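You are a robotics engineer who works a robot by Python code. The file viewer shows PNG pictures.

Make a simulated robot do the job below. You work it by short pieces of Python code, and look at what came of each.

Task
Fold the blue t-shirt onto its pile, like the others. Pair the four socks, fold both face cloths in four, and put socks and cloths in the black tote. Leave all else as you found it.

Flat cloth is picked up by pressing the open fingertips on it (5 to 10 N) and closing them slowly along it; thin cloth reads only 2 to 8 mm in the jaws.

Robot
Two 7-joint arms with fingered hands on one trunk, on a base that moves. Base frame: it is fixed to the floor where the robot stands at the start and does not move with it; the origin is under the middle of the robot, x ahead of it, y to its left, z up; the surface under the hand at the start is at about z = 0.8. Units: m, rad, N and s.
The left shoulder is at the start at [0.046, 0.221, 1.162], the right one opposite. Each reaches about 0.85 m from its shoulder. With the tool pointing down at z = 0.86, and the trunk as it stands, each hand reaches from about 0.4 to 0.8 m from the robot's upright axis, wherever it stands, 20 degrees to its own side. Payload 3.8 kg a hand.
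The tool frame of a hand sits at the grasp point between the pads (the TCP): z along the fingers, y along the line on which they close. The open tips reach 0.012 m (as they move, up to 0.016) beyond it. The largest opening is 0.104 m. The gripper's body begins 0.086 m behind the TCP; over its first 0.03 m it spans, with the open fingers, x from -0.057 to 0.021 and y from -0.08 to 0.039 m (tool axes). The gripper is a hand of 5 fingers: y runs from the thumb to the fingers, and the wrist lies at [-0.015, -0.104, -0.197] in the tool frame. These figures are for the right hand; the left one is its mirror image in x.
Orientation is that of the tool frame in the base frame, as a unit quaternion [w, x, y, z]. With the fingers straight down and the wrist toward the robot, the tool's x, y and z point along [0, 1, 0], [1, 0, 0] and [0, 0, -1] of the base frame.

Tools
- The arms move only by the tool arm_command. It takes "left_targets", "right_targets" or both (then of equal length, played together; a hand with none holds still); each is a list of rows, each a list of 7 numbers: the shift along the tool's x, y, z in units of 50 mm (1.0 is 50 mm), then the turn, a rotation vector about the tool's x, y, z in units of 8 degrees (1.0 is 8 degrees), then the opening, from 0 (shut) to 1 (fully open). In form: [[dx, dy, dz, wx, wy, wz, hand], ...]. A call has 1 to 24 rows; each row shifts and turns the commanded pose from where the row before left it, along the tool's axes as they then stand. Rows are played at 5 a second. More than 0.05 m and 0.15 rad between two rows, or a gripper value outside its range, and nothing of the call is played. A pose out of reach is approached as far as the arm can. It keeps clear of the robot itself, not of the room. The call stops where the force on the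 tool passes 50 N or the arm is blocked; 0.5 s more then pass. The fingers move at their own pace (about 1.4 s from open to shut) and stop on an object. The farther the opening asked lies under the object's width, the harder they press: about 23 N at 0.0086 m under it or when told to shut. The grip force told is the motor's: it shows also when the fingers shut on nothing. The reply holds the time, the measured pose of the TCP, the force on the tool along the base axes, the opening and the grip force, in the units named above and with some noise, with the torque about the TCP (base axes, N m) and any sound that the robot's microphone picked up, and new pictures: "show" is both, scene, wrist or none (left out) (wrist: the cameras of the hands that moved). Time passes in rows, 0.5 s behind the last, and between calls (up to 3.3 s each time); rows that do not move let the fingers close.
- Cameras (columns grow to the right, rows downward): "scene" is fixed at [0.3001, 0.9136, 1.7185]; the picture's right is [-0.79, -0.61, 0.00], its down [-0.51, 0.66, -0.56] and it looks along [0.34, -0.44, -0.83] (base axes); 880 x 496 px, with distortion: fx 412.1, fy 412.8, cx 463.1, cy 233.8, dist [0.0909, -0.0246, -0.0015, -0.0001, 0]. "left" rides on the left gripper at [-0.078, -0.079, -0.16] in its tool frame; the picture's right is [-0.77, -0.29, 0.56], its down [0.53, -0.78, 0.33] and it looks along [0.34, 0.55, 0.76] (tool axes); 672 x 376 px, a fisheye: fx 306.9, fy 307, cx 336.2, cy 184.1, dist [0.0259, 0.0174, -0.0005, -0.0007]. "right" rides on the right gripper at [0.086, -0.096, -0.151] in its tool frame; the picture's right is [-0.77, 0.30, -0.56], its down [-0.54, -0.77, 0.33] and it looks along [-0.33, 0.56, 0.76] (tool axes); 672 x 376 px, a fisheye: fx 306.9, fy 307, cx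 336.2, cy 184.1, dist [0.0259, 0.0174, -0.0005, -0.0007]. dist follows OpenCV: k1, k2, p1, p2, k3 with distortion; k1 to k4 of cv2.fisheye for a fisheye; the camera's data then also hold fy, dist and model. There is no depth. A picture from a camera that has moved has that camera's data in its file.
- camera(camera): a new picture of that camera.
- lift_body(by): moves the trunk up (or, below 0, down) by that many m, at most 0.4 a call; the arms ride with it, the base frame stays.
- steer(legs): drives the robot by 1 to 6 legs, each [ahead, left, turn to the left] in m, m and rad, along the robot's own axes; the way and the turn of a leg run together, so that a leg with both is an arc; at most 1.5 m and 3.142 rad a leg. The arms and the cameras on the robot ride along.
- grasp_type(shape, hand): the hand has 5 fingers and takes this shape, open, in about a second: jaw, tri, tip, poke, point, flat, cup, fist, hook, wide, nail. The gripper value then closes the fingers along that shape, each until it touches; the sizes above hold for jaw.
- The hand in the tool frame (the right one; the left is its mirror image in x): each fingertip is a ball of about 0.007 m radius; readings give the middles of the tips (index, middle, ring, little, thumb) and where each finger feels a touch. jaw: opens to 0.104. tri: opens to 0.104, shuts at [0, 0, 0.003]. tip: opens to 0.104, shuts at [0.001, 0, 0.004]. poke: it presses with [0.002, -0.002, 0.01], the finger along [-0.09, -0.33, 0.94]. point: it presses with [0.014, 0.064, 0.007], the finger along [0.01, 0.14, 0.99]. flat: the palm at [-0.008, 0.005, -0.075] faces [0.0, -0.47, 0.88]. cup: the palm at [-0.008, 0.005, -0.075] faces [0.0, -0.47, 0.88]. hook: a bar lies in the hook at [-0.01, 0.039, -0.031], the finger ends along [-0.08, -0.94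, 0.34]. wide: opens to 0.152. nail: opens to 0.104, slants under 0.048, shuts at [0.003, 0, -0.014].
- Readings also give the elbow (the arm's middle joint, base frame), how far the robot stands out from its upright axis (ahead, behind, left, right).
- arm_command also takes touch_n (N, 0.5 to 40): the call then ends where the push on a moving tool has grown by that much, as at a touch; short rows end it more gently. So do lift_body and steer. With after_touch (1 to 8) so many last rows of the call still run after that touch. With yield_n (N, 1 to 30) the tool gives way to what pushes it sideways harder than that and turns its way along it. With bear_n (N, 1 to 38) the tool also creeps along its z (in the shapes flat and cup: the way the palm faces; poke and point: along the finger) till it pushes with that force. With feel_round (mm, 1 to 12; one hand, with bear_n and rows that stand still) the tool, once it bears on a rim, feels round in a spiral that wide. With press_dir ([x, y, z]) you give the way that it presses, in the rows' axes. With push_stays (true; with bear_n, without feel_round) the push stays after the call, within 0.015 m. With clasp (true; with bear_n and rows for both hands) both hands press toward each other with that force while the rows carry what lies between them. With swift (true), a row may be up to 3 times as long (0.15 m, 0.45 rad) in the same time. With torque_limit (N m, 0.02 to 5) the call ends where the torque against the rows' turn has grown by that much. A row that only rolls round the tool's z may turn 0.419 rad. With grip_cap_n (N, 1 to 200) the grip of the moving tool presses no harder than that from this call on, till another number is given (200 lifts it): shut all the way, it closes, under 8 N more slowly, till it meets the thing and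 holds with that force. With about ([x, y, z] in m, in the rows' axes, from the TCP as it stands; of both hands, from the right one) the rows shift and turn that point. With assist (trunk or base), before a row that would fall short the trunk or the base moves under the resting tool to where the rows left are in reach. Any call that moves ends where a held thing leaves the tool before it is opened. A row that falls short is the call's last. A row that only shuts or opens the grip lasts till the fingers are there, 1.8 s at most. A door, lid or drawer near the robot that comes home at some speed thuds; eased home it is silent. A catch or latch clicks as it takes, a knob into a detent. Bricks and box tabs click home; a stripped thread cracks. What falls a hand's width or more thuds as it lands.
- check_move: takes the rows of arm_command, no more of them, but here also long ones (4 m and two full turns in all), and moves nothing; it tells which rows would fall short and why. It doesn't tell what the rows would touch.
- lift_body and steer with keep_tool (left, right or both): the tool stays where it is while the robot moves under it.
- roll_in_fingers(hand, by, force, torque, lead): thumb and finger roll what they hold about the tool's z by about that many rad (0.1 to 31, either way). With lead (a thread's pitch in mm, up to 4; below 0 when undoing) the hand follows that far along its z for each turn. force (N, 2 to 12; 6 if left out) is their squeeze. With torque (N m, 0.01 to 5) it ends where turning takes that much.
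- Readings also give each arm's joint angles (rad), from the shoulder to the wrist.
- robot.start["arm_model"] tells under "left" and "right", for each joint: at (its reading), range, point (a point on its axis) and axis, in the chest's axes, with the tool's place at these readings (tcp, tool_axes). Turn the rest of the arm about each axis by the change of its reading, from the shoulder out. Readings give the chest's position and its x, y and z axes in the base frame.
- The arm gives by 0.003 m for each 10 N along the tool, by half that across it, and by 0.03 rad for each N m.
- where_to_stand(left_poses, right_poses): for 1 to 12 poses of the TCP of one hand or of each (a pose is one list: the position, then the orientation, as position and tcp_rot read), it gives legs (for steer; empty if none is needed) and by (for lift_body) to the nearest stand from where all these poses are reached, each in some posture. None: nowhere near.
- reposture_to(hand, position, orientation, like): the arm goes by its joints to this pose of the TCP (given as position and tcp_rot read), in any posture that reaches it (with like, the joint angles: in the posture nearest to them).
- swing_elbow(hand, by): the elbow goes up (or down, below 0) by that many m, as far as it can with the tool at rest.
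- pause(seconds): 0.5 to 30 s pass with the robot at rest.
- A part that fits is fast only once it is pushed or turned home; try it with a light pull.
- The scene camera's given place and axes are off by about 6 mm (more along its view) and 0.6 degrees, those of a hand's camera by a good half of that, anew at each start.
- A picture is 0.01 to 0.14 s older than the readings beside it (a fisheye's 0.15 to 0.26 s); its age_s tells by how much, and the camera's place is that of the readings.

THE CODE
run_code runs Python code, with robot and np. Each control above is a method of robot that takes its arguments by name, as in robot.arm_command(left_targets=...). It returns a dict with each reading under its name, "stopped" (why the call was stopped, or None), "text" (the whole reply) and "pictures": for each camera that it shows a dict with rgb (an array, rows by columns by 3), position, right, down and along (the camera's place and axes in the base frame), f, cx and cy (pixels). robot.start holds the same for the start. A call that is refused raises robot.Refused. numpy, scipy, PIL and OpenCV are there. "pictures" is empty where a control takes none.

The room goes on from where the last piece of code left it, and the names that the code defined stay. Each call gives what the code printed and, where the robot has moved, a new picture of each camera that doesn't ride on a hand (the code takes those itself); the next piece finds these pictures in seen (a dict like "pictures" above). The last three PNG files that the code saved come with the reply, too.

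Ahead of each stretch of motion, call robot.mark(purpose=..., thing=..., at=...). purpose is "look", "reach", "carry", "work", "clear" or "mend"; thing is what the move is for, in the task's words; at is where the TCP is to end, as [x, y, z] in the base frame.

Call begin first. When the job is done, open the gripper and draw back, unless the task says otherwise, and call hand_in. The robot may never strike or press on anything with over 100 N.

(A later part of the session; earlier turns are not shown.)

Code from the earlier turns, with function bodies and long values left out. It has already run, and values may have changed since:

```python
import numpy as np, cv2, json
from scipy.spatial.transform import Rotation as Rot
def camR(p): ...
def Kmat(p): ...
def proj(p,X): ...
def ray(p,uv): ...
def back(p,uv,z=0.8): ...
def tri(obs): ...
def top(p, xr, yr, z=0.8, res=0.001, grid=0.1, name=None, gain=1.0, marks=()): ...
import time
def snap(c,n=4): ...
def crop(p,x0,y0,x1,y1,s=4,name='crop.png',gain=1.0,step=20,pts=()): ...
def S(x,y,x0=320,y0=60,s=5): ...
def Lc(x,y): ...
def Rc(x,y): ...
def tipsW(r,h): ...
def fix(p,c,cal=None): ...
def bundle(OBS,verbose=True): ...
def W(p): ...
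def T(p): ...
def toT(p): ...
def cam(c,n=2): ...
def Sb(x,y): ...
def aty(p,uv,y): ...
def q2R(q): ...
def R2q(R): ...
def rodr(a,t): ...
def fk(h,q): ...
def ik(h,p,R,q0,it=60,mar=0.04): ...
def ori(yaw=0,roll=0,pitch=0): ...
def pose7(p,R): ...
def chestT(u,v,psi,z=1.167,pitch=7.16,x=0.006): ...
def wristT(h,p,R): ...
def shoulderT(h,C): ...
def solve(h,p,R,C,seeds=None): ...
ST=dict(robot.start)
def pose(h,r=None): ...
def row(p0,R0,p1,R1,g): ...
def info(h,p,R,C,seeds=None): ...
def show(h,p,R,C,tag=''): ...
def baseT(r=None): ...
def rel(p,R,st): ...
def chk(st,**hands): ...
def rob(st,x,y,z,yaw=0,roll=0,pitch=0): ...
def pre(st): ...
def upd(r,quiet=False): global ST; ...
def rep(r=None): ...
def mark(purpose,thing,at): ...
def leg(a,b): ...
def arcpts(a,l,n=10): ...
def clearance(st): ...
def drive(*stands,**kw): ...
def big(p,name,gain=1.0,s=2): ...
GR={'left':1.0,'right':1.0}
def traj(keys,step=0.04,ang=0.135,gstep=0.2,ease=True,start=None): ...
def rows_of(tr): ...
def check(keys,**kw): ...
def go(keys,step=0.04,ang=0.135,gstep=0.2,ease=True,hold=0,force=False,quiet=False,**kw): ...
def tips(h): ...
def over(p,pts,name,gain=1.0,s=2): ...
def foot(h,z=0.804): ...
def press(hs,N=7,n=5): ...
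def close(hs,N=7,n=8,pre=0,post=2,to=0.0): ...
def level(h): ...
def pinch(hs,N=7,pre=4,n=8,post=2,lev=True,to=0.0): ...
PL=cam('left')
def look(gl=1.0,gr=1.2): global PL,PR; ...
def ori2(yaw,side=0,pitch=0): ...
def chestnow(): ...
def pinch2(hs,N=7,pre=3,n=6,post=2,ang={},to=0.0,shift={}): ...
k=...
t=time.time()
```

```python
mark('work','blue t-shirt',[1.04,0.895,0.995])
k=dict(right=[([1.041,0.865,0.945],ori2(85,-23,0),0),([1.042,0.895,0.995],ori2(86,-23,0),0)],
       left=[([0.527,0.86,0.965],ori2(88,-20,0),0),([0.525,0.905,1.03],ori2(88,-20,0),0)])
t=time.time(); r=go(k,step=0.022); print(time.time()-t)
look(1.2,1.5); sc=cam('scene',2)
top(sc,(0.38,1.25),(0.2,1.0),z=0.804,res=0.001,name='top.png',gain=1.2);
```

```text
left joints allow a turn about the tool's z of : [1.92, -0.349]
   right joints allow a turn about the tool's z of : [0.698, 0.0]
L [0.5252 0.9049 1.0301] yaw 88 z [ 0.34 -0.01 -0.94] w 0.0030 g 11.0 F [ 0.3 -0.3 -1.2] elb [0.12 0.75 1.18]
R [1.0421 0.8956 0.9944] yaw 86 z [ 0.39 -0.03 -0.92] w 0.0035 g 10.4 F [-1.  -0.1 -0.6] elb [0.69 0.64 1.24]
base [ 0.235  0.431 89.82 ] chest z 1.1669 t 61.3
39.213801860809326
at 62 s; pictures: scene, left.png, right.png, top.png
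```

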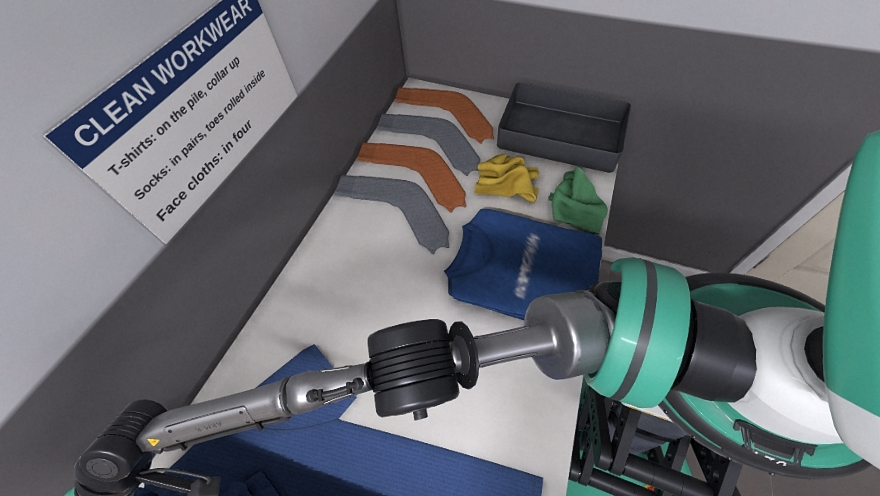

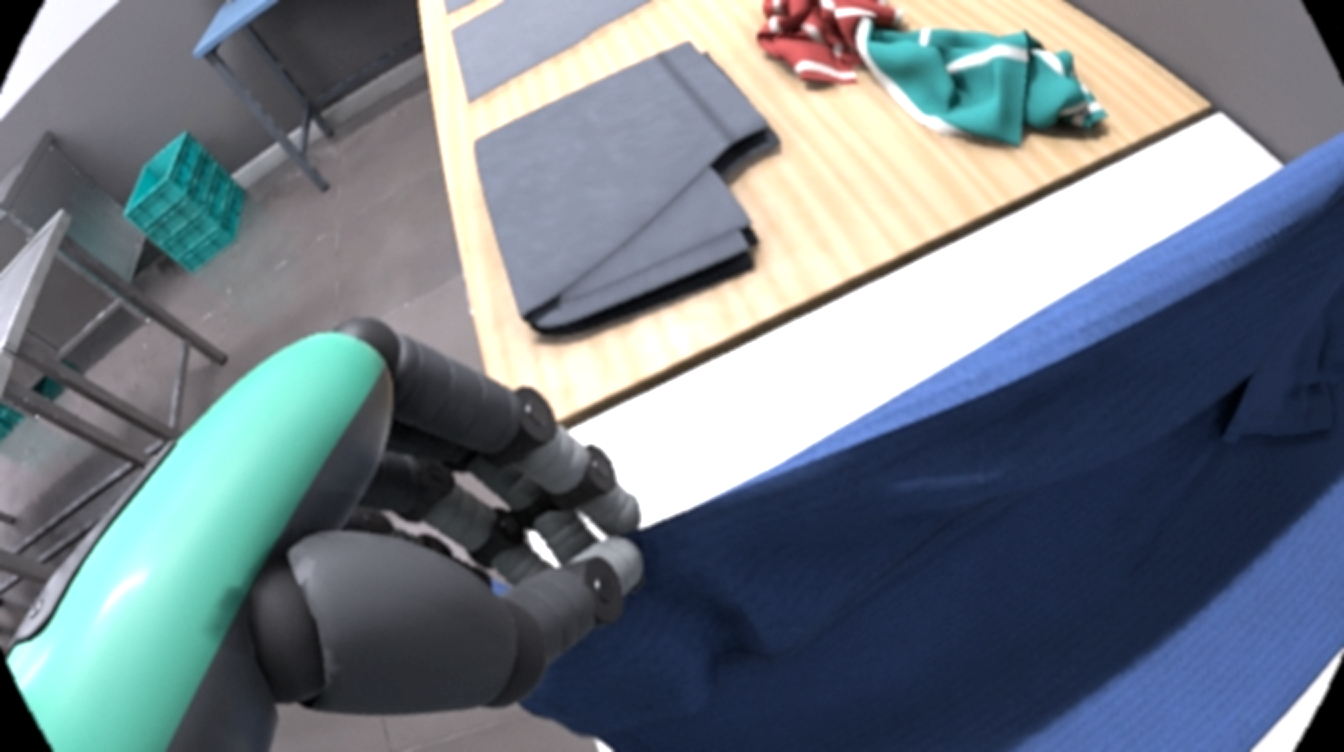

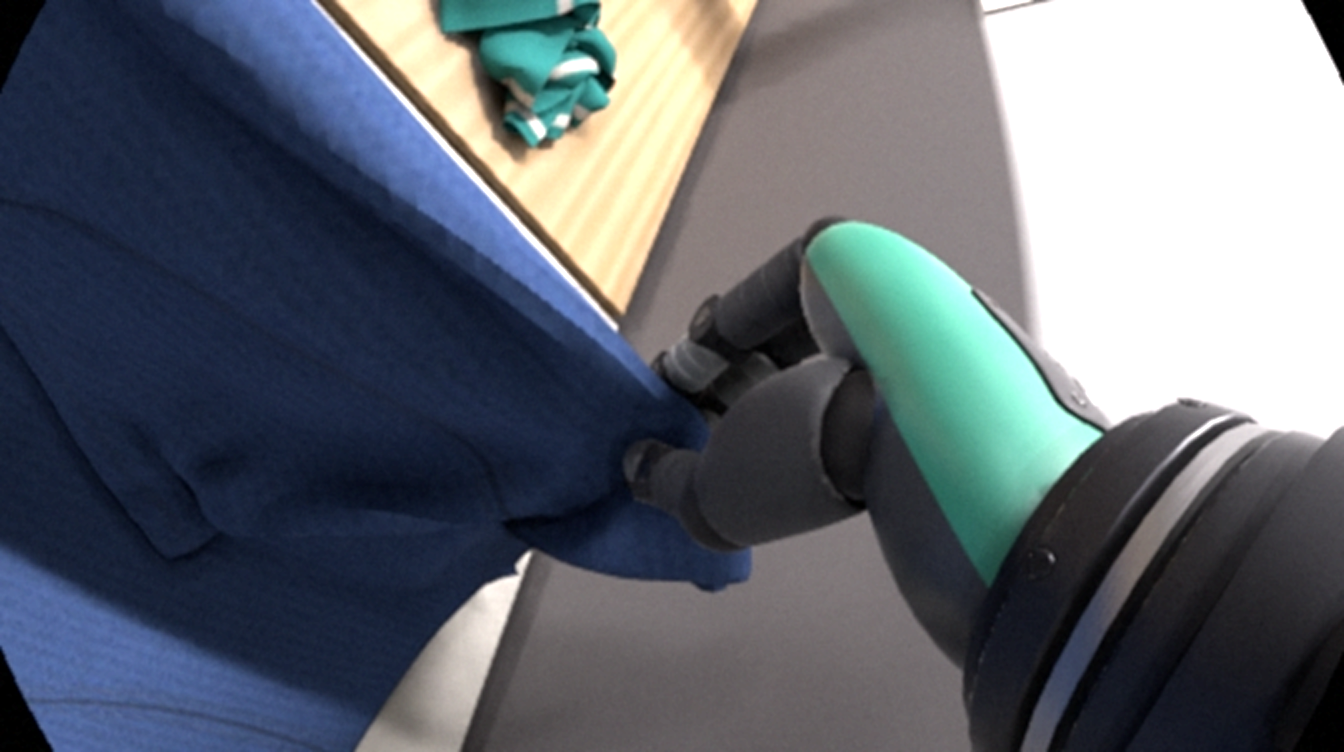

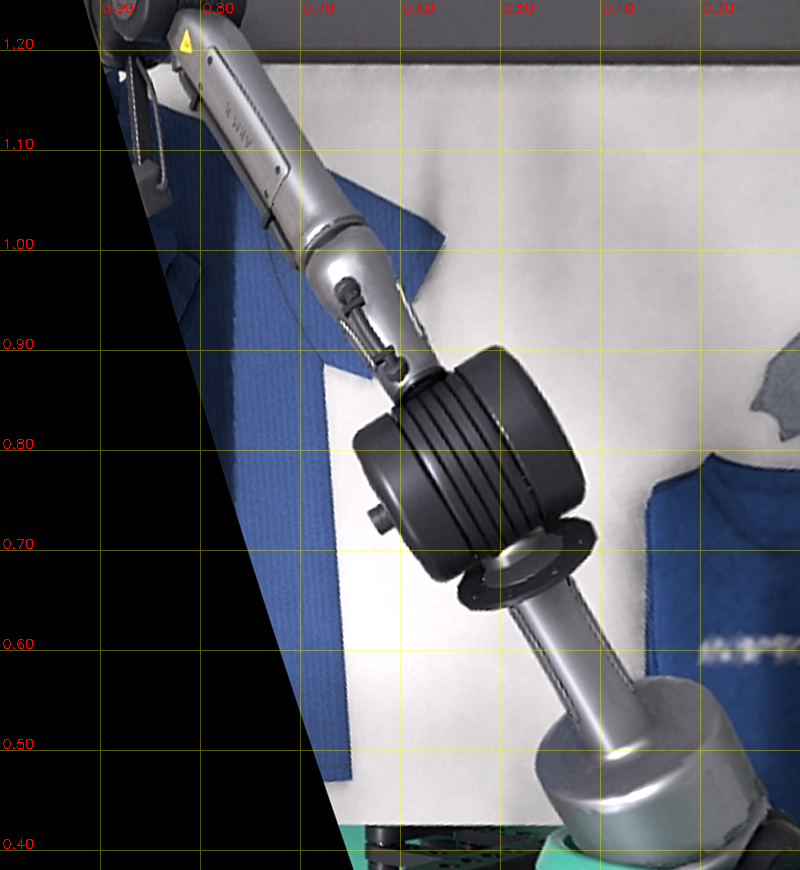

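```python
for dv in(0.18,0.21,0.24):
  for sl,pl in((-20,10),(-32,15),(-32,0)):
    d=np.array([0,dv,0])
    k=dict(right=[(np.array([1.058,0.645,0.93])+d,ori2(90,-23,10),0),(np.array([1.064,0.615,0.848])+d,ori2(92,-23,20),0),(np.array([1.066,0.56,0.83])+d,ori2(92,-23,10),0)],
           left=[(np.array([0.548,0.59,0.95])+d,ori2(90,sl,pl/2),0),(np.array([0.557,0.535,0.848])+d,ori2(92,sl,pl),0),(np.array([0.56,0.48,0.832])+d,ori2(92,sl,pl/2),0)])
    n,t=check(k); print(dv,sl,pl,n,t[:170].replace('\n',' '))
```

```text
0.18 -20 10 10 left hand would fall short: row 7, 8, 9, 10 (row 7: the arm would meet the robot's body; short by 0.028 m and 0.017 rad; no clear posture reaches the last pose from here;
0.18 -32 15 10 left hand would fall short: row 9, 10 (row 9: the arm would meet the robot's body; short by 0.023 m and 0.052 rad; no clear posture reaches the last pose from here; it do
0.18 -32 0 10 left hand would fall short: row 10 (row 10: the arm would meet the robot's body; short by 0.009 m and 0.0 rad; no clear posture reaches the last pose from here; it does w
0.21 -20 10 9 left hand would fall short: row 7, 8, 9 (row 7: the arm would meet the robot's body; short by 0.033 m and 0.017 rad; no clear posture reaches the last pose from here; it 
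0.21 -32 15 9 right hand would fall short: row 7 (row 7: joint 1 at its end (1 is at the shoulder); short by 0.011 m and 0.017 rad; another posture of the arm reaches the last pose; wi
0.21 -32 0 9 right hand would fall short: row 7 (row 7: joint 1 at its end (1 is at the shoulder); short by 0.011 m and 0.017 rad; another posture of the arm reaches the last pose; wi
0.24 -20 10 9 left hand would fall short: row 7, 8, 9 (row 7: the arm would meet the robot's body; short by 0.018 m and 0.017 rad; no clear posture reaches the last pose from here; it 
0.24 -32 15 9 right hand would fall short: row 6, 7 (row 6: joint 1 at its end (1 is at the shoulder); short by 0.024 m and 0.035 rad; another posture of the arm reaches the last pose;
0.24 -32 0 9 right hand would fall short: row 6, 7 (row 6: joint 1 at its end (1 is at the shoulder); short by 0.024 m and 0.035 rad; another posture of the arm reaches the last pose;
at 62 s; pictures: scene
```

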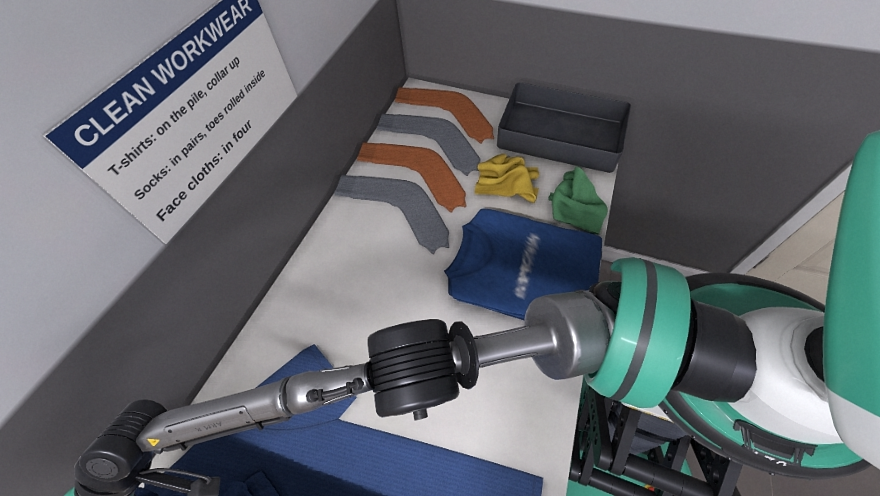

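```python
dv=0.195; d=np.array([0,dv,0])
def layk(d):
    return dict(right=[(np.array([1.056,0.655,0.93])+d,ori2(88,-27,10),0),(np.array([1.062,0.617,0.85])+d,ori2(90,-30,18),0)],
           left=[(np.array([0.546,0.595,0.95])+d,ori2(90,-28,6),0),(np.array([0.555,0.537,0.85])+d,ori2(91,-35,12),0)])
k=layk(d); k['right']+=[(np.array([1.064,0.56,0.83])+d,ori2(90,-30,10),0)]; k['left']+=[(np.array([0.558,0.48,0.834])+d,ori2(91,-35,0),0)]
n,t_=check(k); print(n,t_)
if 'every row' in t_:
    mark('work','blue t-shirt',[1.05,0.70,0.985])
    t=time.time()
    r=go(dict(right=[([1.046,0.895,0.985],ori2(86,-24,3),0)],left=[([0.531,0.885,1.025],ori2(88,-22,3),0)]),step=0.02,quiet=True)
    b0=baseT(); r=drive((b0[0],b0[1]-dv,b0[2])); print(time.time()-t)
    look(1.2,1.5); sc=cam('scene',2)
    top(sc,(0.38,1.25),(0.2,1.0),z=0.804,res=0.001,name='top.png',gain=1.2);
```

```text
10 every row is in reach
L [0.5309 0.6904 1.0243] yaw 88 z [ 0.38  0.03 -0.92] w 0.0030 g 10.3 F [ 0.   0.  -0.7] elb [0.11 0.56 1.18]
R [1.0454 0.7012 0.9847] yaw 86 z [ 0.4   0.02 -0.92] w 0.0035 g 10.1 F [-0.6  0.1 -0.8] elb [0.69 0.44 1.24]
base [ 0.234  0.237 89.648] chest z 1.1669 t 65.3
46.84030628204346
at 66 s; pictures: scene, left.png, right.png, top.png
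```

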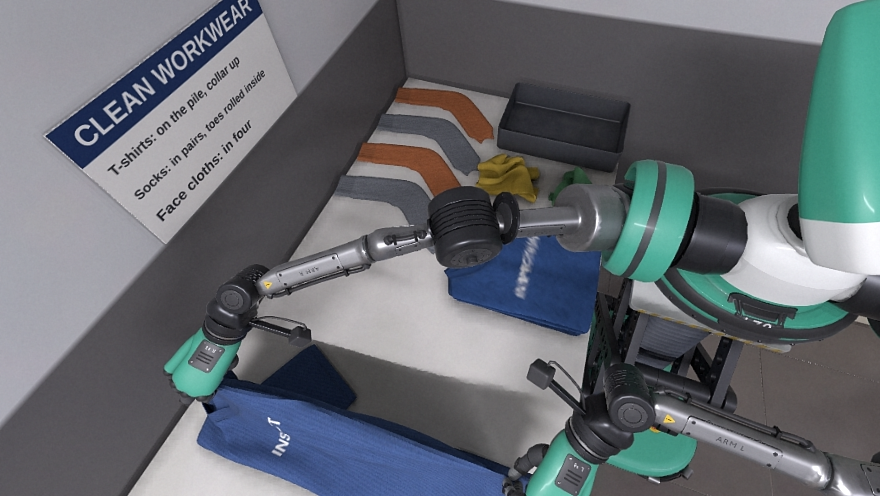

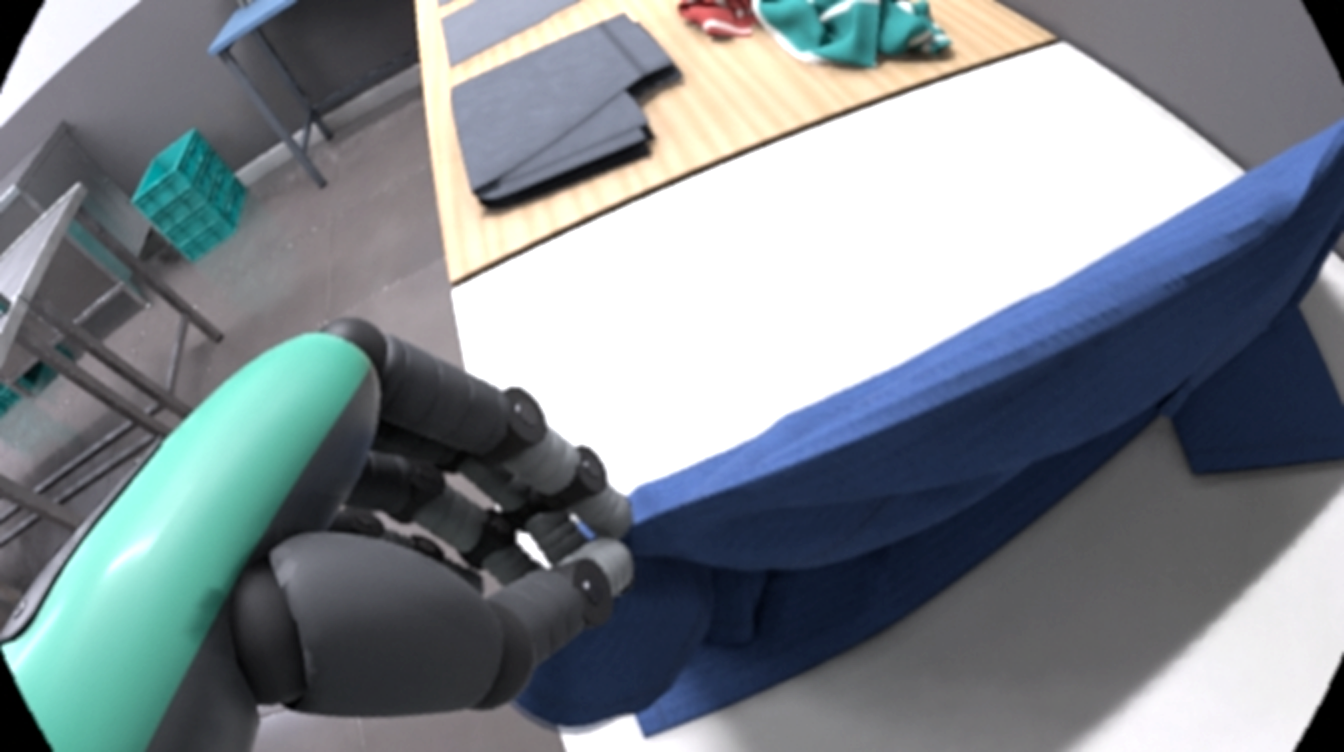

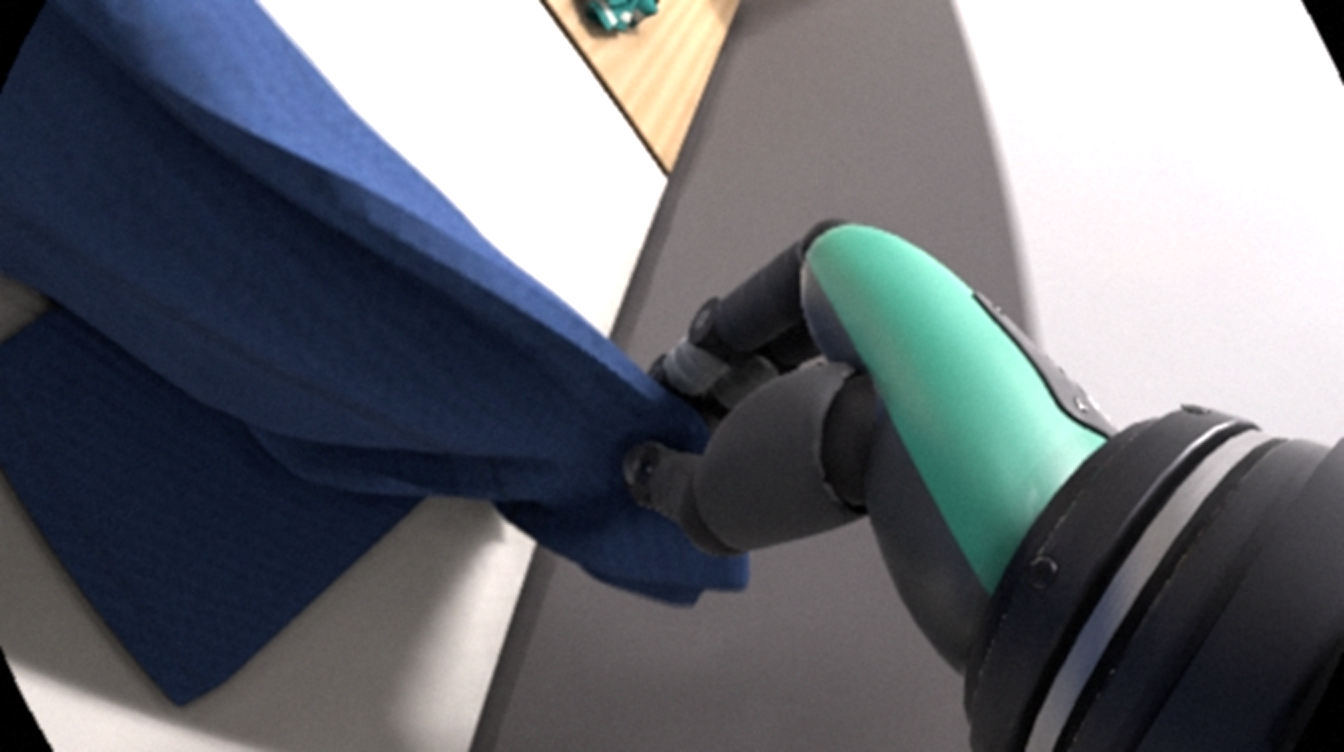

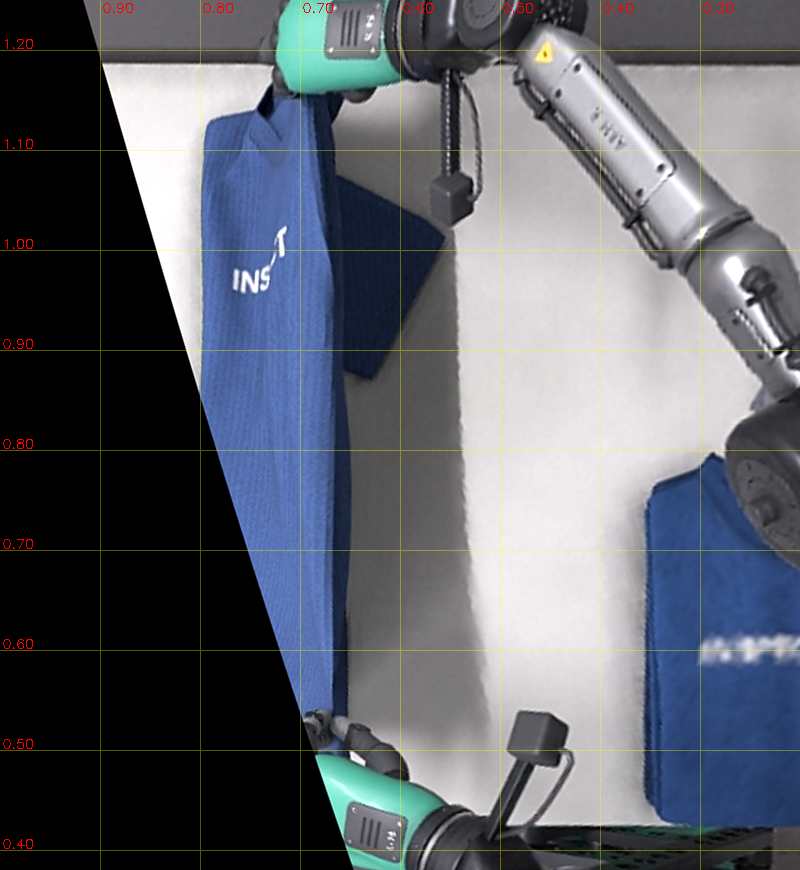

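```python
mark('work','blue t-shirt',[1.062,0.617,0.85])
k=layk(np.zeros(3))
t=time.time(); r=go(k,step=0.025); print(time.time()-t)
look(1.2,1.5); sc=cam('scene',2)
top(sc,(0.38,1.25),(0.2,1.0),z=0.81,res=0.001,name='top.png',gain=1.2);
```

```text
left joints allow a turn about the tool's z of : [3.316, -0.175]
   right joints allow a turn about the tool's z of : [0.0, 0.0]
L [0.5546 0.5358 0.8506] yaw 91 z [ 0.57  0.18 -0.8 ] w 0.0030 g 10.2 F [ 0.5 -0.1  0. ] elb [0.12 0.5  0.99]
R [1.0618 0.6173 0.8508] yaw 90 z [ 0.5   0.27 -0.82] w 0.0035 g 10.5 F [-0.5 -0.1 -0.1] elb [0.75 0.31 1.16]
base [ 0.234  0.237 89.648] chest z 1.1671 t 69.1
43.310853004455566
at 70 s; pictures: scene, left.png, right.png, top.png
```

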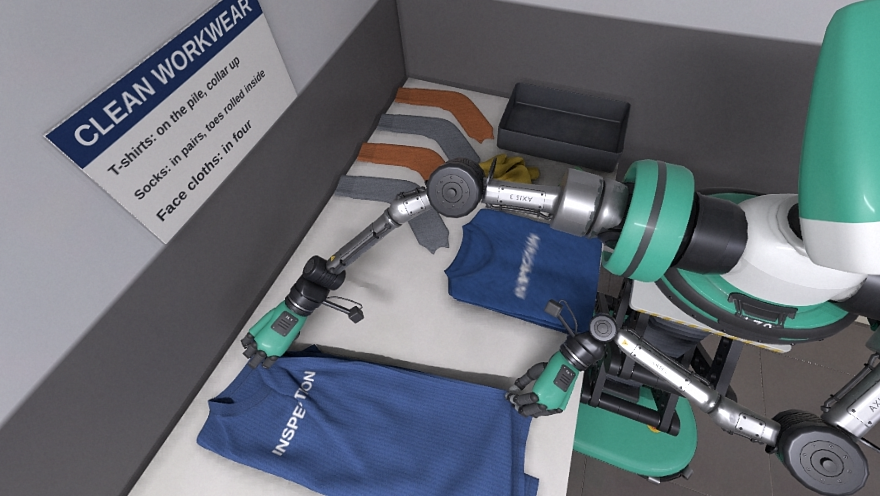

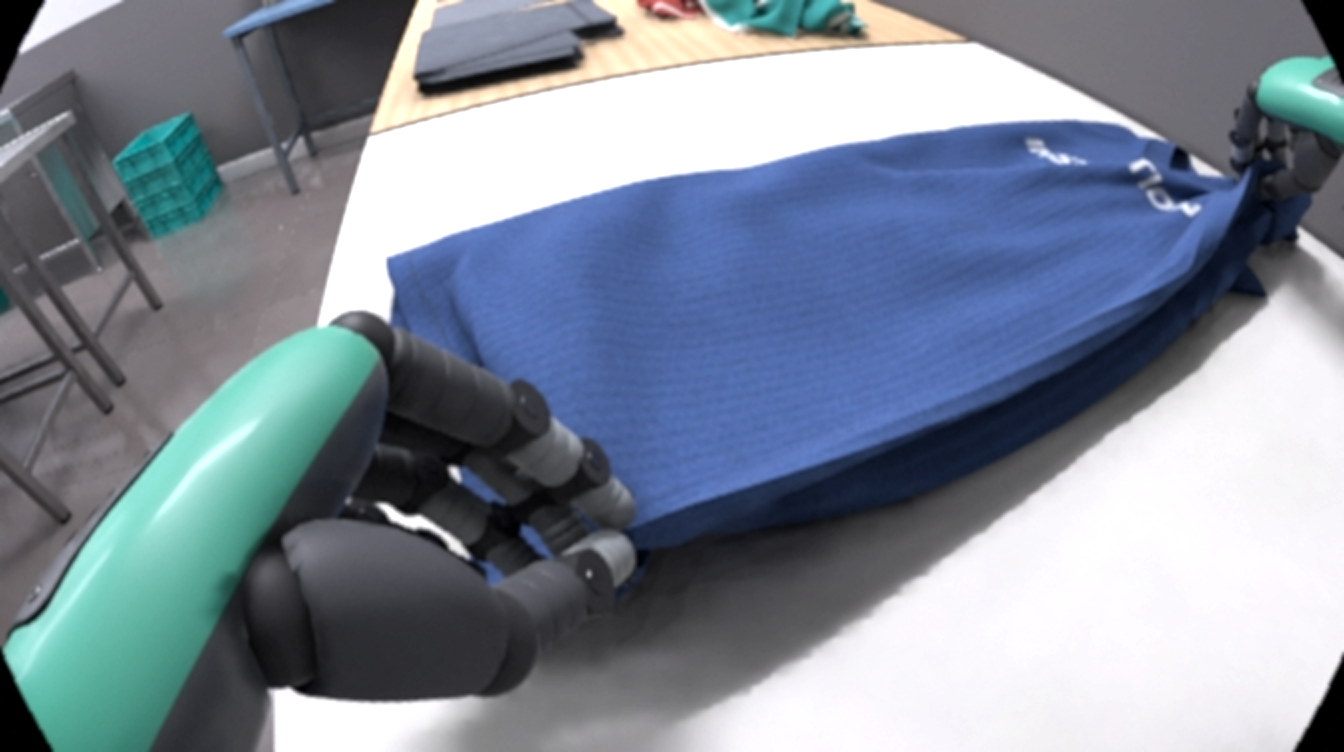

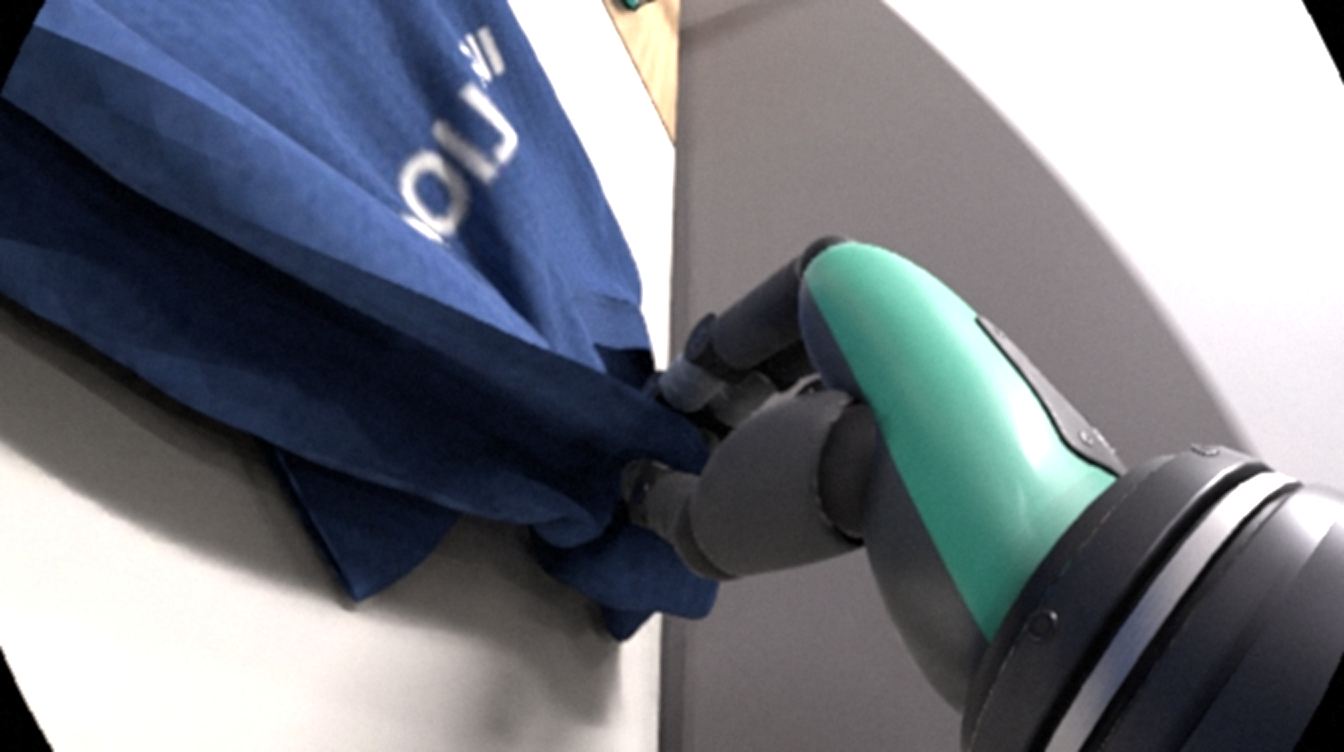

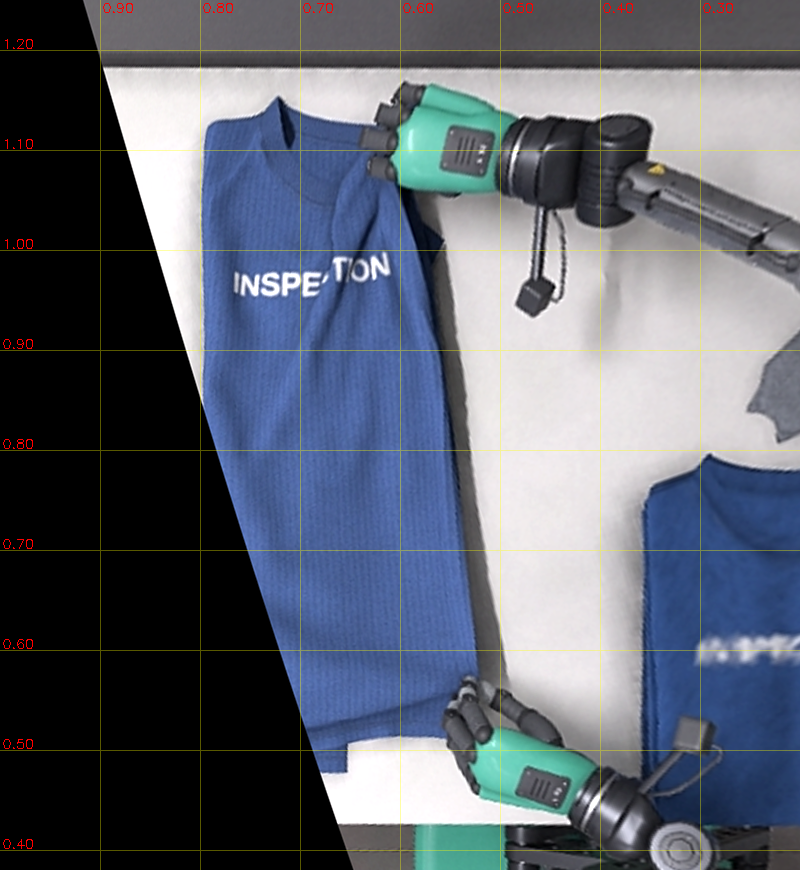

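```python
mark('work','blue t-shirt',[1.058,0.575,0.832])
k=dict(right=[([1.058,0.578,0.834],ori2(90,-26,22),0)],left=[([0.54,0.52,0.834],ori2(91,-33,12),0)])
t=time.time(); r=go(k,step=0.012); print(time.time()-t)
sc=cam('scene',2)
top(sc,(0.38,1.25),(0.2,1.0),z=0.81,res=0.001,name='top.png',gain=1.2);
k=dict(right=[([1.058,0.562,0.835],ori2(90,-26,18),0.3),([1.058,0.515,0.835],ori2(90,-26,8),0.35),([1.04,0.50,0.90],ori2(75,-22,0),0.4)],
       left=[([0.54,0.505,0.836],ori2(91,-34,8),0.3),([0.54,0.48,0.837],ori2(91,-36,0),0.35),([0.545,0.485,0.90],ori2(80,-32,-5),0.4)])
print(check(k,step=0.015,gstep=0.1))
```

```text
left joints allow a turn about the tool's z of : [3.491, -0.175]
   right joints allow a turn about the tool's z of : [0.873, -0.175]
L [0.5403 0.5203 0.8343] yaw 91 z [ 0.54  0.19 -0.82] w 0.0030 g 10.7 F [ 0.4 -0.1  0.1] elb [0.11 0.47 0.96]
R [1.0579 0.5775 0.8341] yaw 90 z [ 0.44  0.33 -0.84] w 0.0035 g 10.4 F [-0.9  0.2  0. ] elb [0.75 0.3  1.17]
base [ 0.234  0.237 89.648] chest z 1.167 t 71.0
26.47244644165039
(12, 'every row is in reach')
at 71 s; pictures: scene, top.png
```

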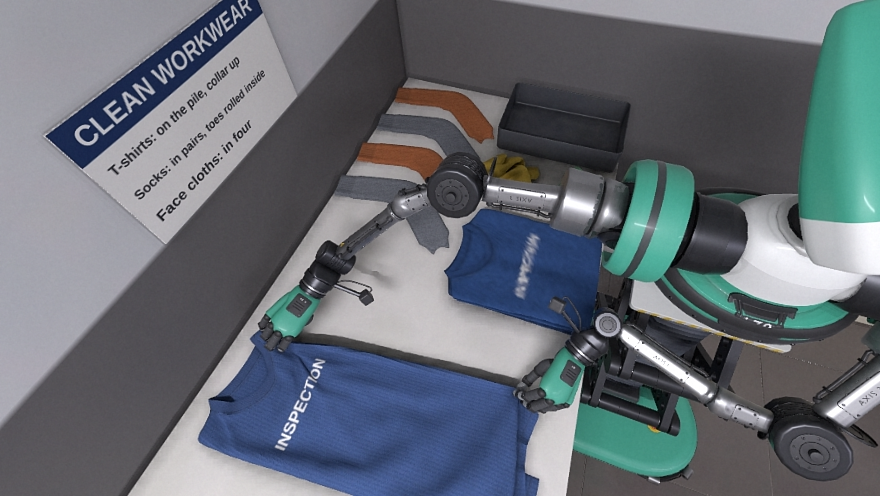

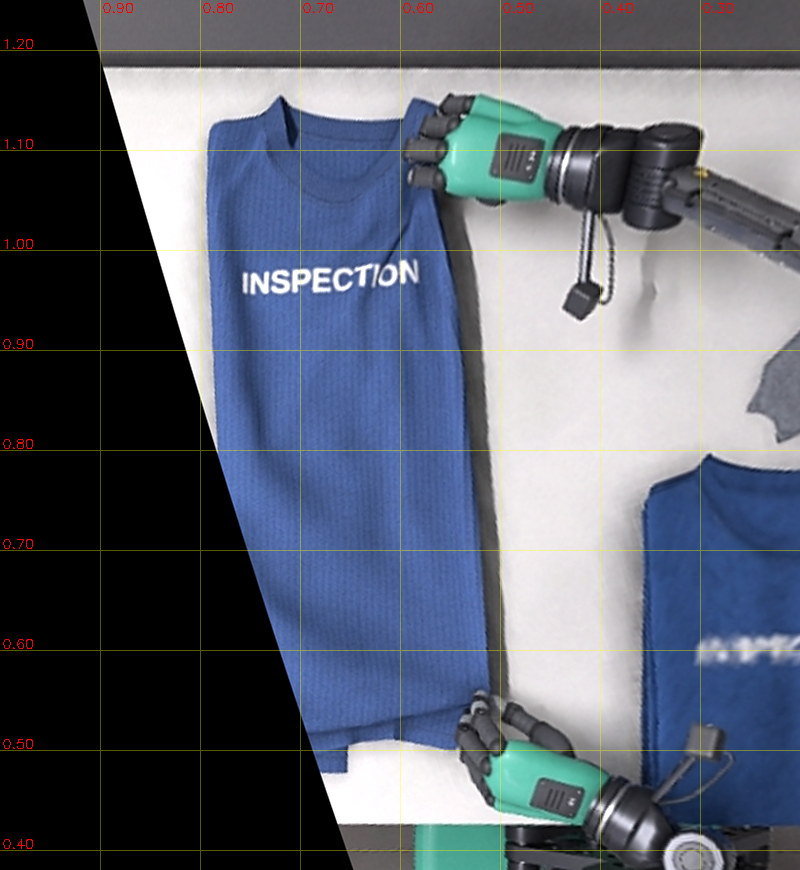

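```python
mark('clear','blue t-shirt',[1.04,0.50,0.90])
t=time.time(); r=go(k,step=0.015,gstep=0.1); print(time.time()-t)
look(1.2,1.3); sc=cam('scene',2)
top(sc,(0.38,1.25),(0.2,1.0),z=0.81,res=0.001,name='top.png',gain=1.2);
```

```text
left joints allow a turn about the tool's z of : [2.967, -0.175]
   right joints allow a turn about the tool's z of : [0.175, -1.047]
L [0.5451 0.485  0.9003] yaw 80 z [ 0.51 -0.17 -0.84] w 0.0414 g 0.0 F [ 0.2  0.3 -0.6] elb [0.11 0.49 0.98]
R [1.0401 0.4999 0.8991] yaw 75 z [ 0.37 -0.09 -0.93] w 0.0418 g 0.0 F [-0.2  0.2 -0.1] elb [0.7  0.36 1.29]
base [ 0.234  0.237 89.648] chest z 1.1671 t 73.9
42.2106819152832
at 74 s; pictures: scene, left.png, right.png, top.png
```

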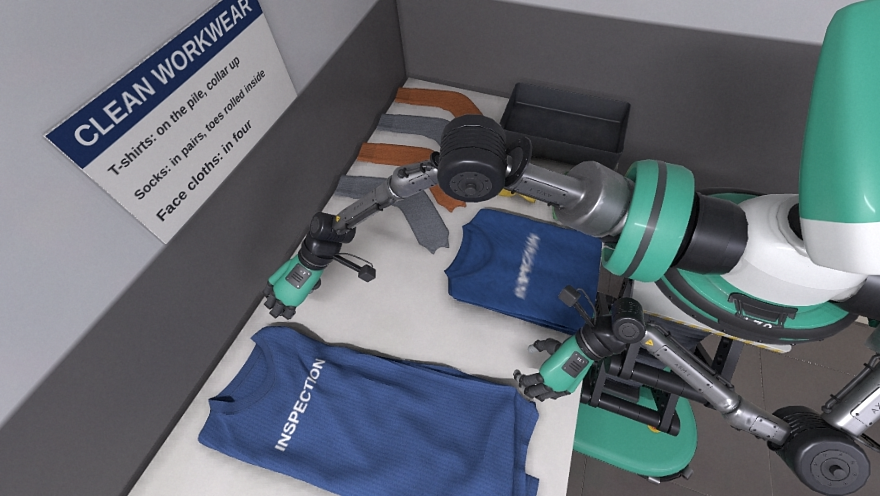

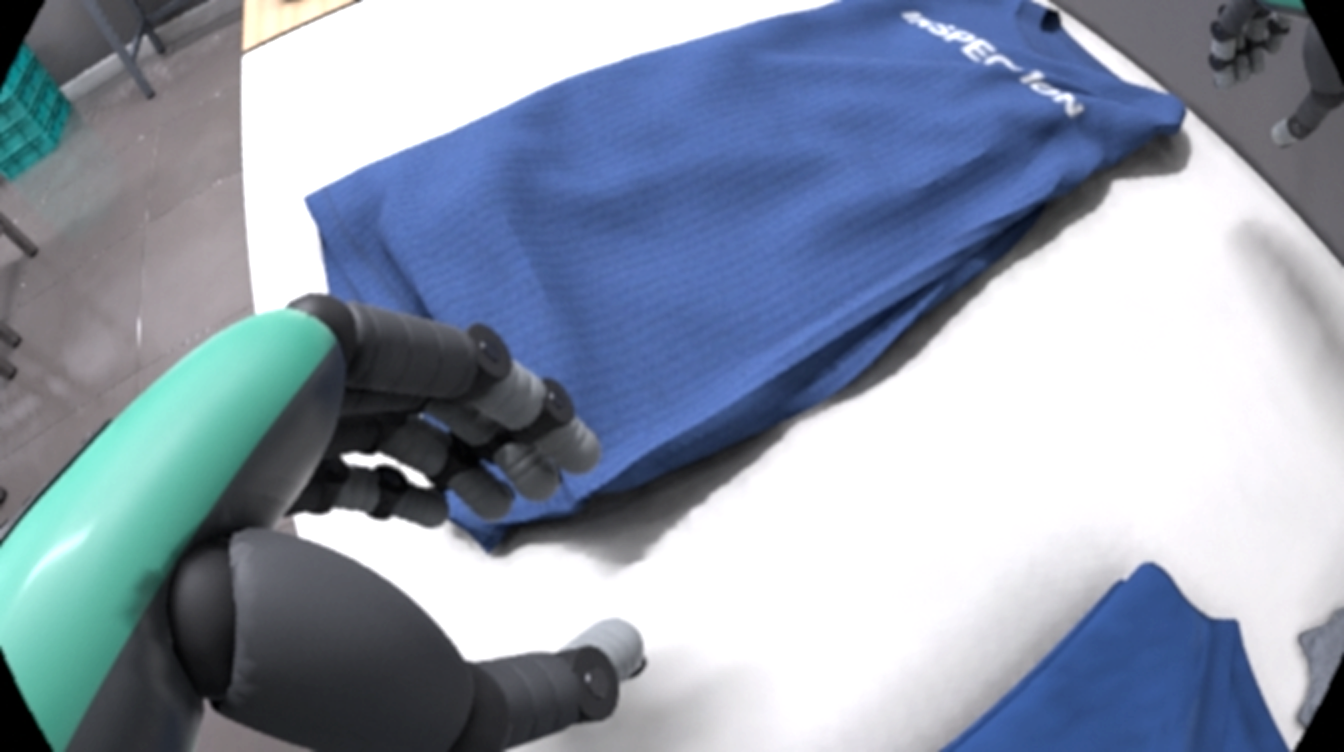

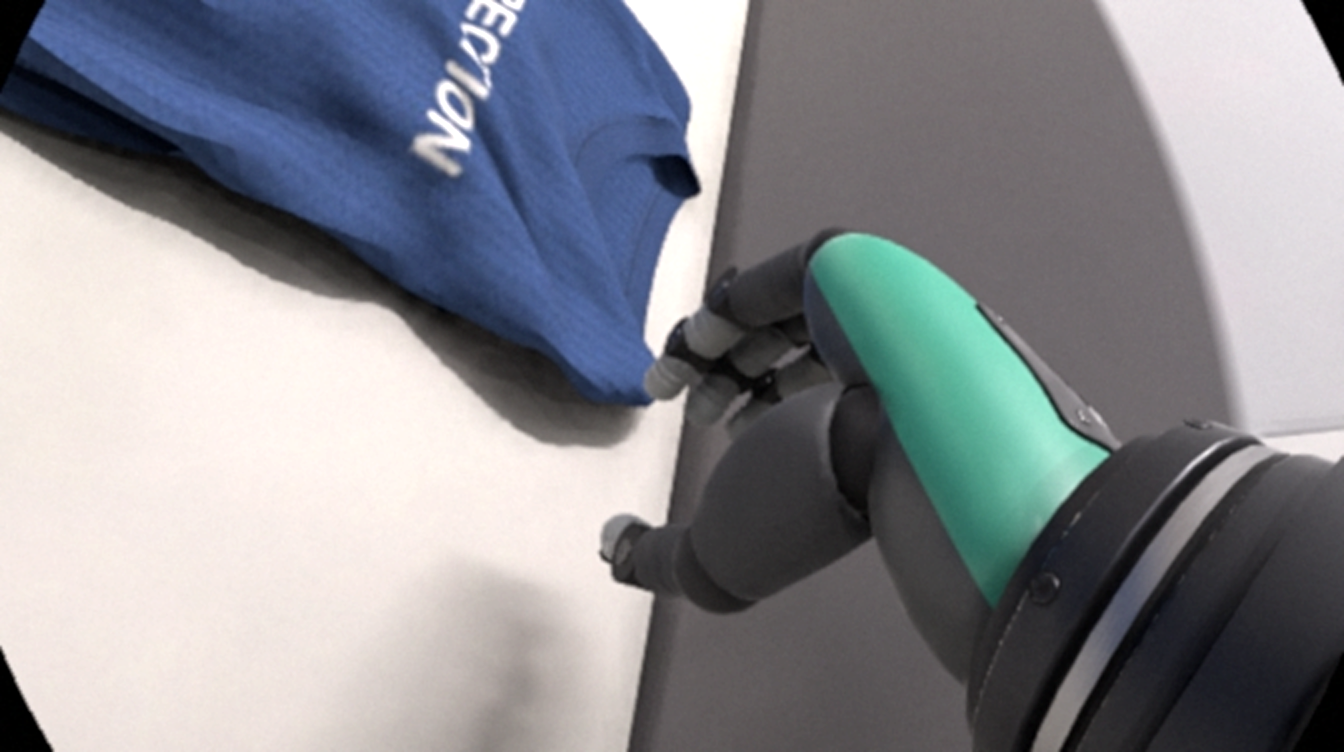

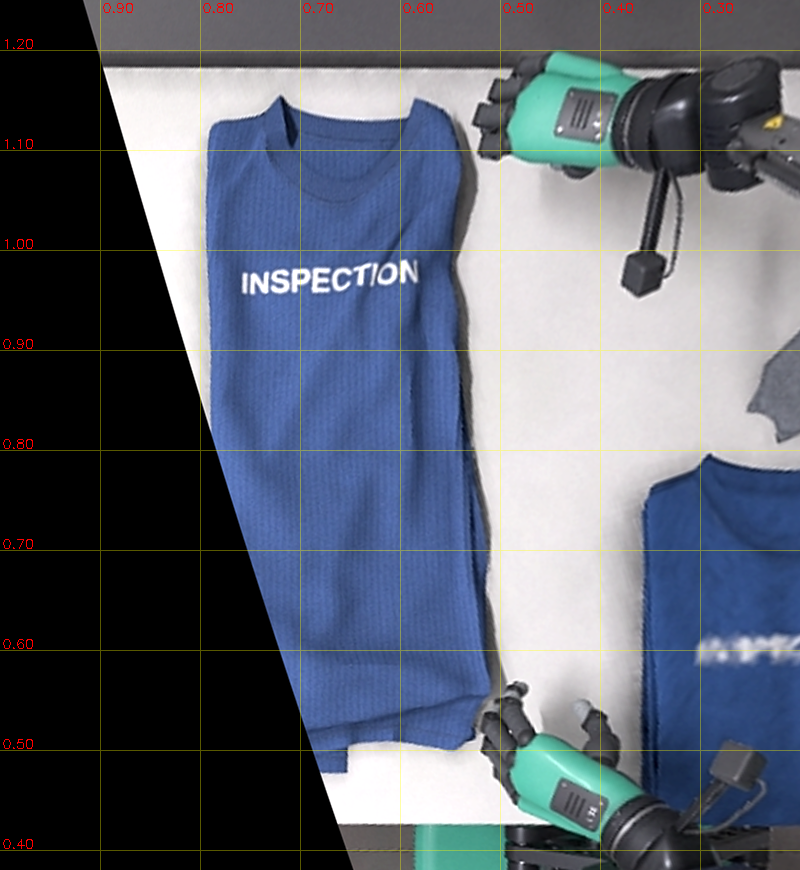

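```python
st=baseT(); print(ST['right_joint angles'],ST['left_joint angles'])
def rob2(st,x,y,z,yaw=0,side=0,pitch=0):
    Rz=Rot.from_euler('z',st[2],degrees=True)
    return np.array([st[0],st[1],0])+Rz.apply([x,y,z]),ori2(st[2]+yaw,side,pitch)
for zmid,xm,ym in((0.97,0.42,-0.5),(1.1,0.42,-0.5),(0.97,0.35,-0.45),(1.0,0.5,-0.55)):
    k=dict(right=[rob2(st,0.3,-0.68,zmid-0.02,-20,-10)+(0.6,),rob2(st,xm,ym,zmid,-15,0)+(0.6,),rob2(st,0.66,-0.095,0.95,4,10)+(0.6,)],
           left=[rob2(st,0.36,-0.2,0.95,-10,-25)+(0.6,),rob2(st,0.48,-0.05,0.97,-8,-15)+(0.6,),rob2(st,0.66,0.095,0.95,-4,-10)+(0.6,)])
    print(zmid,xm,ym,check(k,step=0.048))
a=baseT(); b=(0.10,0.66,0); l=leg(a,b); print(l,[round(float(clearance(s)),3) for s in arcpts(a,l)])
```

```text
[-0.326, 2.208, -1.103, 1.337, 1.304, 0.452, 0.866] [0.956, -0.223, -1.51, 1.792, 0.251, -1.485, 1.834]
0.97 0.42 -0.5 (19, 'right hand would fall short: row 10, 11, 12, 13, 14, 15, 16, 17, 18 (row 10: joint 2, 7 at its end (1 is at the shoulder); short by 0.025 m and 0.017 rad; another posture of the arm reaches the last pose; with assist the robot looks for a place from which the rows are in reach)')
1.1 0.42 -0.5 (21, 'right hand would fall short: row 10, 11, 12, 13, 14, 15, 16, 17, 19, 21 (row 10: joint 2, 7 at its end (1 is at the shoulder); short by 0.049 m and 0.035 rad; another posture of the arm reaches the last pose; with assist the robot looks for a place from which the rows are in reach)')
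0.97 0.35 -0.45 (20, 'right hand would fall short: row 8, 9, 10, 11, 12, 13, 15, 17, 19 (row 8: joint 2, 7 at its end (1 is at the shoulder); short by 0.025 m and 0.0 rad; another posture of the arm reaches the last pose; with assist the robot looks for a place from which the rows are in reach)')
1.0 0.5 -0.55 (20, 'right hand would fall short: row 13, 14, 15, 16, 17, 18, 19, 20 (row 13: joint 2, 7 at its end (1 is at the shoulder); short by 0.037 m and 0.017 rad; another posture of the arm reaches the last pose; with assist the robot looks for a place from which the rows are in reach)')
[0.22515252708473354, 0.43794078455868474, -1.5646607958611058] [0.056, 0.073, 0.089, 0.104, 0.118, 0.13, 0.139, 0.147, 0.152, 0.154]
at 74 s; pictures: scene
```

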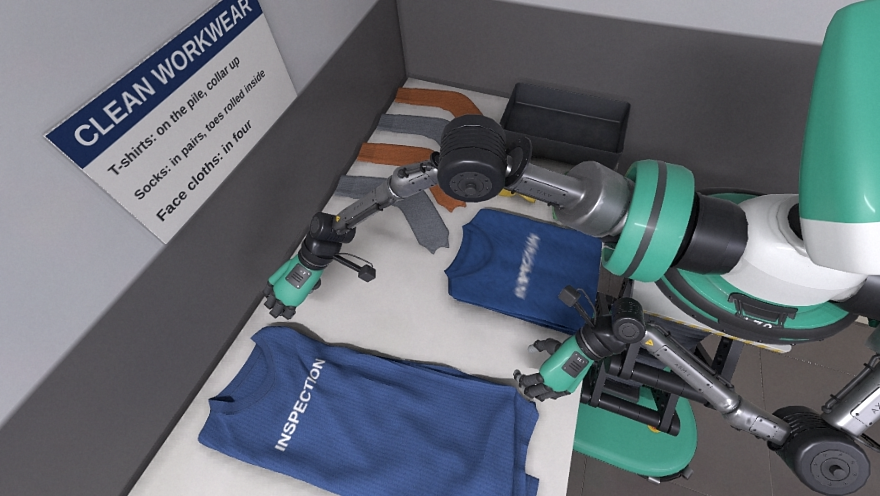

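```python
C=chestnow()
pg,Rg=rob2(st,0.66,-0.095,0.97,4,10)
q0=np.array(ST['right_joint angles'])
for s in([1.1,0.2,-0.5,0.9,0.3,-1.2,0.3],[1.2,0.3,-1.0,0.9,0.7,-1.2,0.8],[1.0,0.1,-0.1,0.9,0.,-1.2,0.1]):
    i=info('right',pg,Rg,C,[np.array(s)]); print(i['q'].round(2),round(i['e'],4),i['elb'].round(2))
    print(np.array([C[0]+C[1]@fk('right',q0+(i['q']-q0)*a)[0] for a in np.linspace(0,1,7)]).round(2).tolist())
```

```text
[ 1.03  0.18 -0.41  1.37  0.44 -1.48  0.4 ] 0.0 [0.5  0.53 1.01]
[[1.04, 0.5, 0.9], [0.98, 0.51, 0.77], [0.88, 0.58, 0.68], [0.75, 0.69, 0.66], [0.6, 0.8, 0.71], [0.46, 0.88, 0.82], [0.33, 0.9, 0.97]]
[ 1.27  0.47 -0.9   1.37  0.83 -1.29  0.67] 0.0 [0.57 0.53 1.07]
[[1.04, 0.5, 0.9], [1.0, 0.49, 0.79], [0.91, 0.55, 0.7], [0.78, 0.66, 0.67], [0.63, 0.78, 0.71], [0.48, 0.87, 0.82], [0.33, 0.9, 0.97]]
[ 0.96 -0.09 -0.1   1.37  0.11 -1.55  0.16] 0.0 [0.43 0.52 0.99]
[[1.04, 0.5, 0.9], [0.97, 0.52, 0.75], [0.85, 0.61, 0.67], [0.72, 0.73, 0.67], [0.59, 0.84, 0.73], [0.46, 0.9, 0.84], [0.33, 0.9, 0.97]]
at 74 s; pictures: none, as the robot has not moved
```

```python
k=dict(right=[([1.02,0.51,0.94],ori2(78,-18,0),0.5),([0.99,0.53,0.98],ori2(78,-14,0),0.6),([0.95,0.56,1.01],ori2(78,-10,0),0.6)],
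       left=[rob2(st,0.36,-0.2,0.95,-10,-25)+(0.6,),rob2(st,0.48,-0.05,0.97,-8,-15)+(0.6,),rob2(st,0.66,0.095,0.97,-4,-10)+(0.6,)])
mark('reach','blue t-shirt',pg)
t=time.time(); r=go(k,step=0.048)
def repost(h,p,R,like=None):
    q=pose7(p,R); kw=dict(hand=h,position=q[:3],orientation=q[3:])
    if like is not None: kw['like']=[float(a) for a in like]
    try: return upd(robot.reposture_to(**kw))
    except robot.Refused as e: print('REFUSED',e)
if r is not None: r=repost('right',pg,Rg,[1.1,0.25,-0.55,1.37,0.55,-1.43,0.47])
print(time.time()-t,ST['right_joint angles'],ST['left_joint angles'])
```

```text
left joints allow a turn about the tool's z of : [1.396, -1.396]
   right joints allow a turn about the tool's z of : [0.349, -1.222]
L [0.1444 0.8995 0.9734] yaw 86 z [ 0.17 -0.02 -0.99] w 0.0610 g 0.2 F [ 0.  -0.2 -0.5] elb [-0.12  0.55  1.12]
R [0.9499 0.5603 1.0103] yaw 78 z [ 0.17 -0.04 -0.98] w 0.0605 g 0.1 F [-0.3 -0.3 -0.1] elb [0.64 0.38 1.37]
base [ 0.234  0.237 89.648] chest z 1.1666 t 77.2
L [0.1447 0.8992 0.9729] yaw 86 z [ 0.17 -0.02 -0.99] w 0.0610 g 0.1 F [-0.2 -0.7 -0.3] elb [-0.12  0.55  1.12]
R [0.3337 0.8965 0.9702] yaw 94 z [-0.17 -0.01 -0.99] w 0.0605 g 0.1 F [ 0.   0.1 -0.3] elb [0.52 0.53 1.02]
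base [ 0.234  0.237 89.648] chest z 1.1675 t 81.7
13.615021228790283 [1.073, 0.262, -0.527, 1.372, 0.538, -1.447, 0.476] [1.517, 0.557, -1.295, 1.356, 1.066, -1.127, 0.803]
at 82 s; pictures: scene
```

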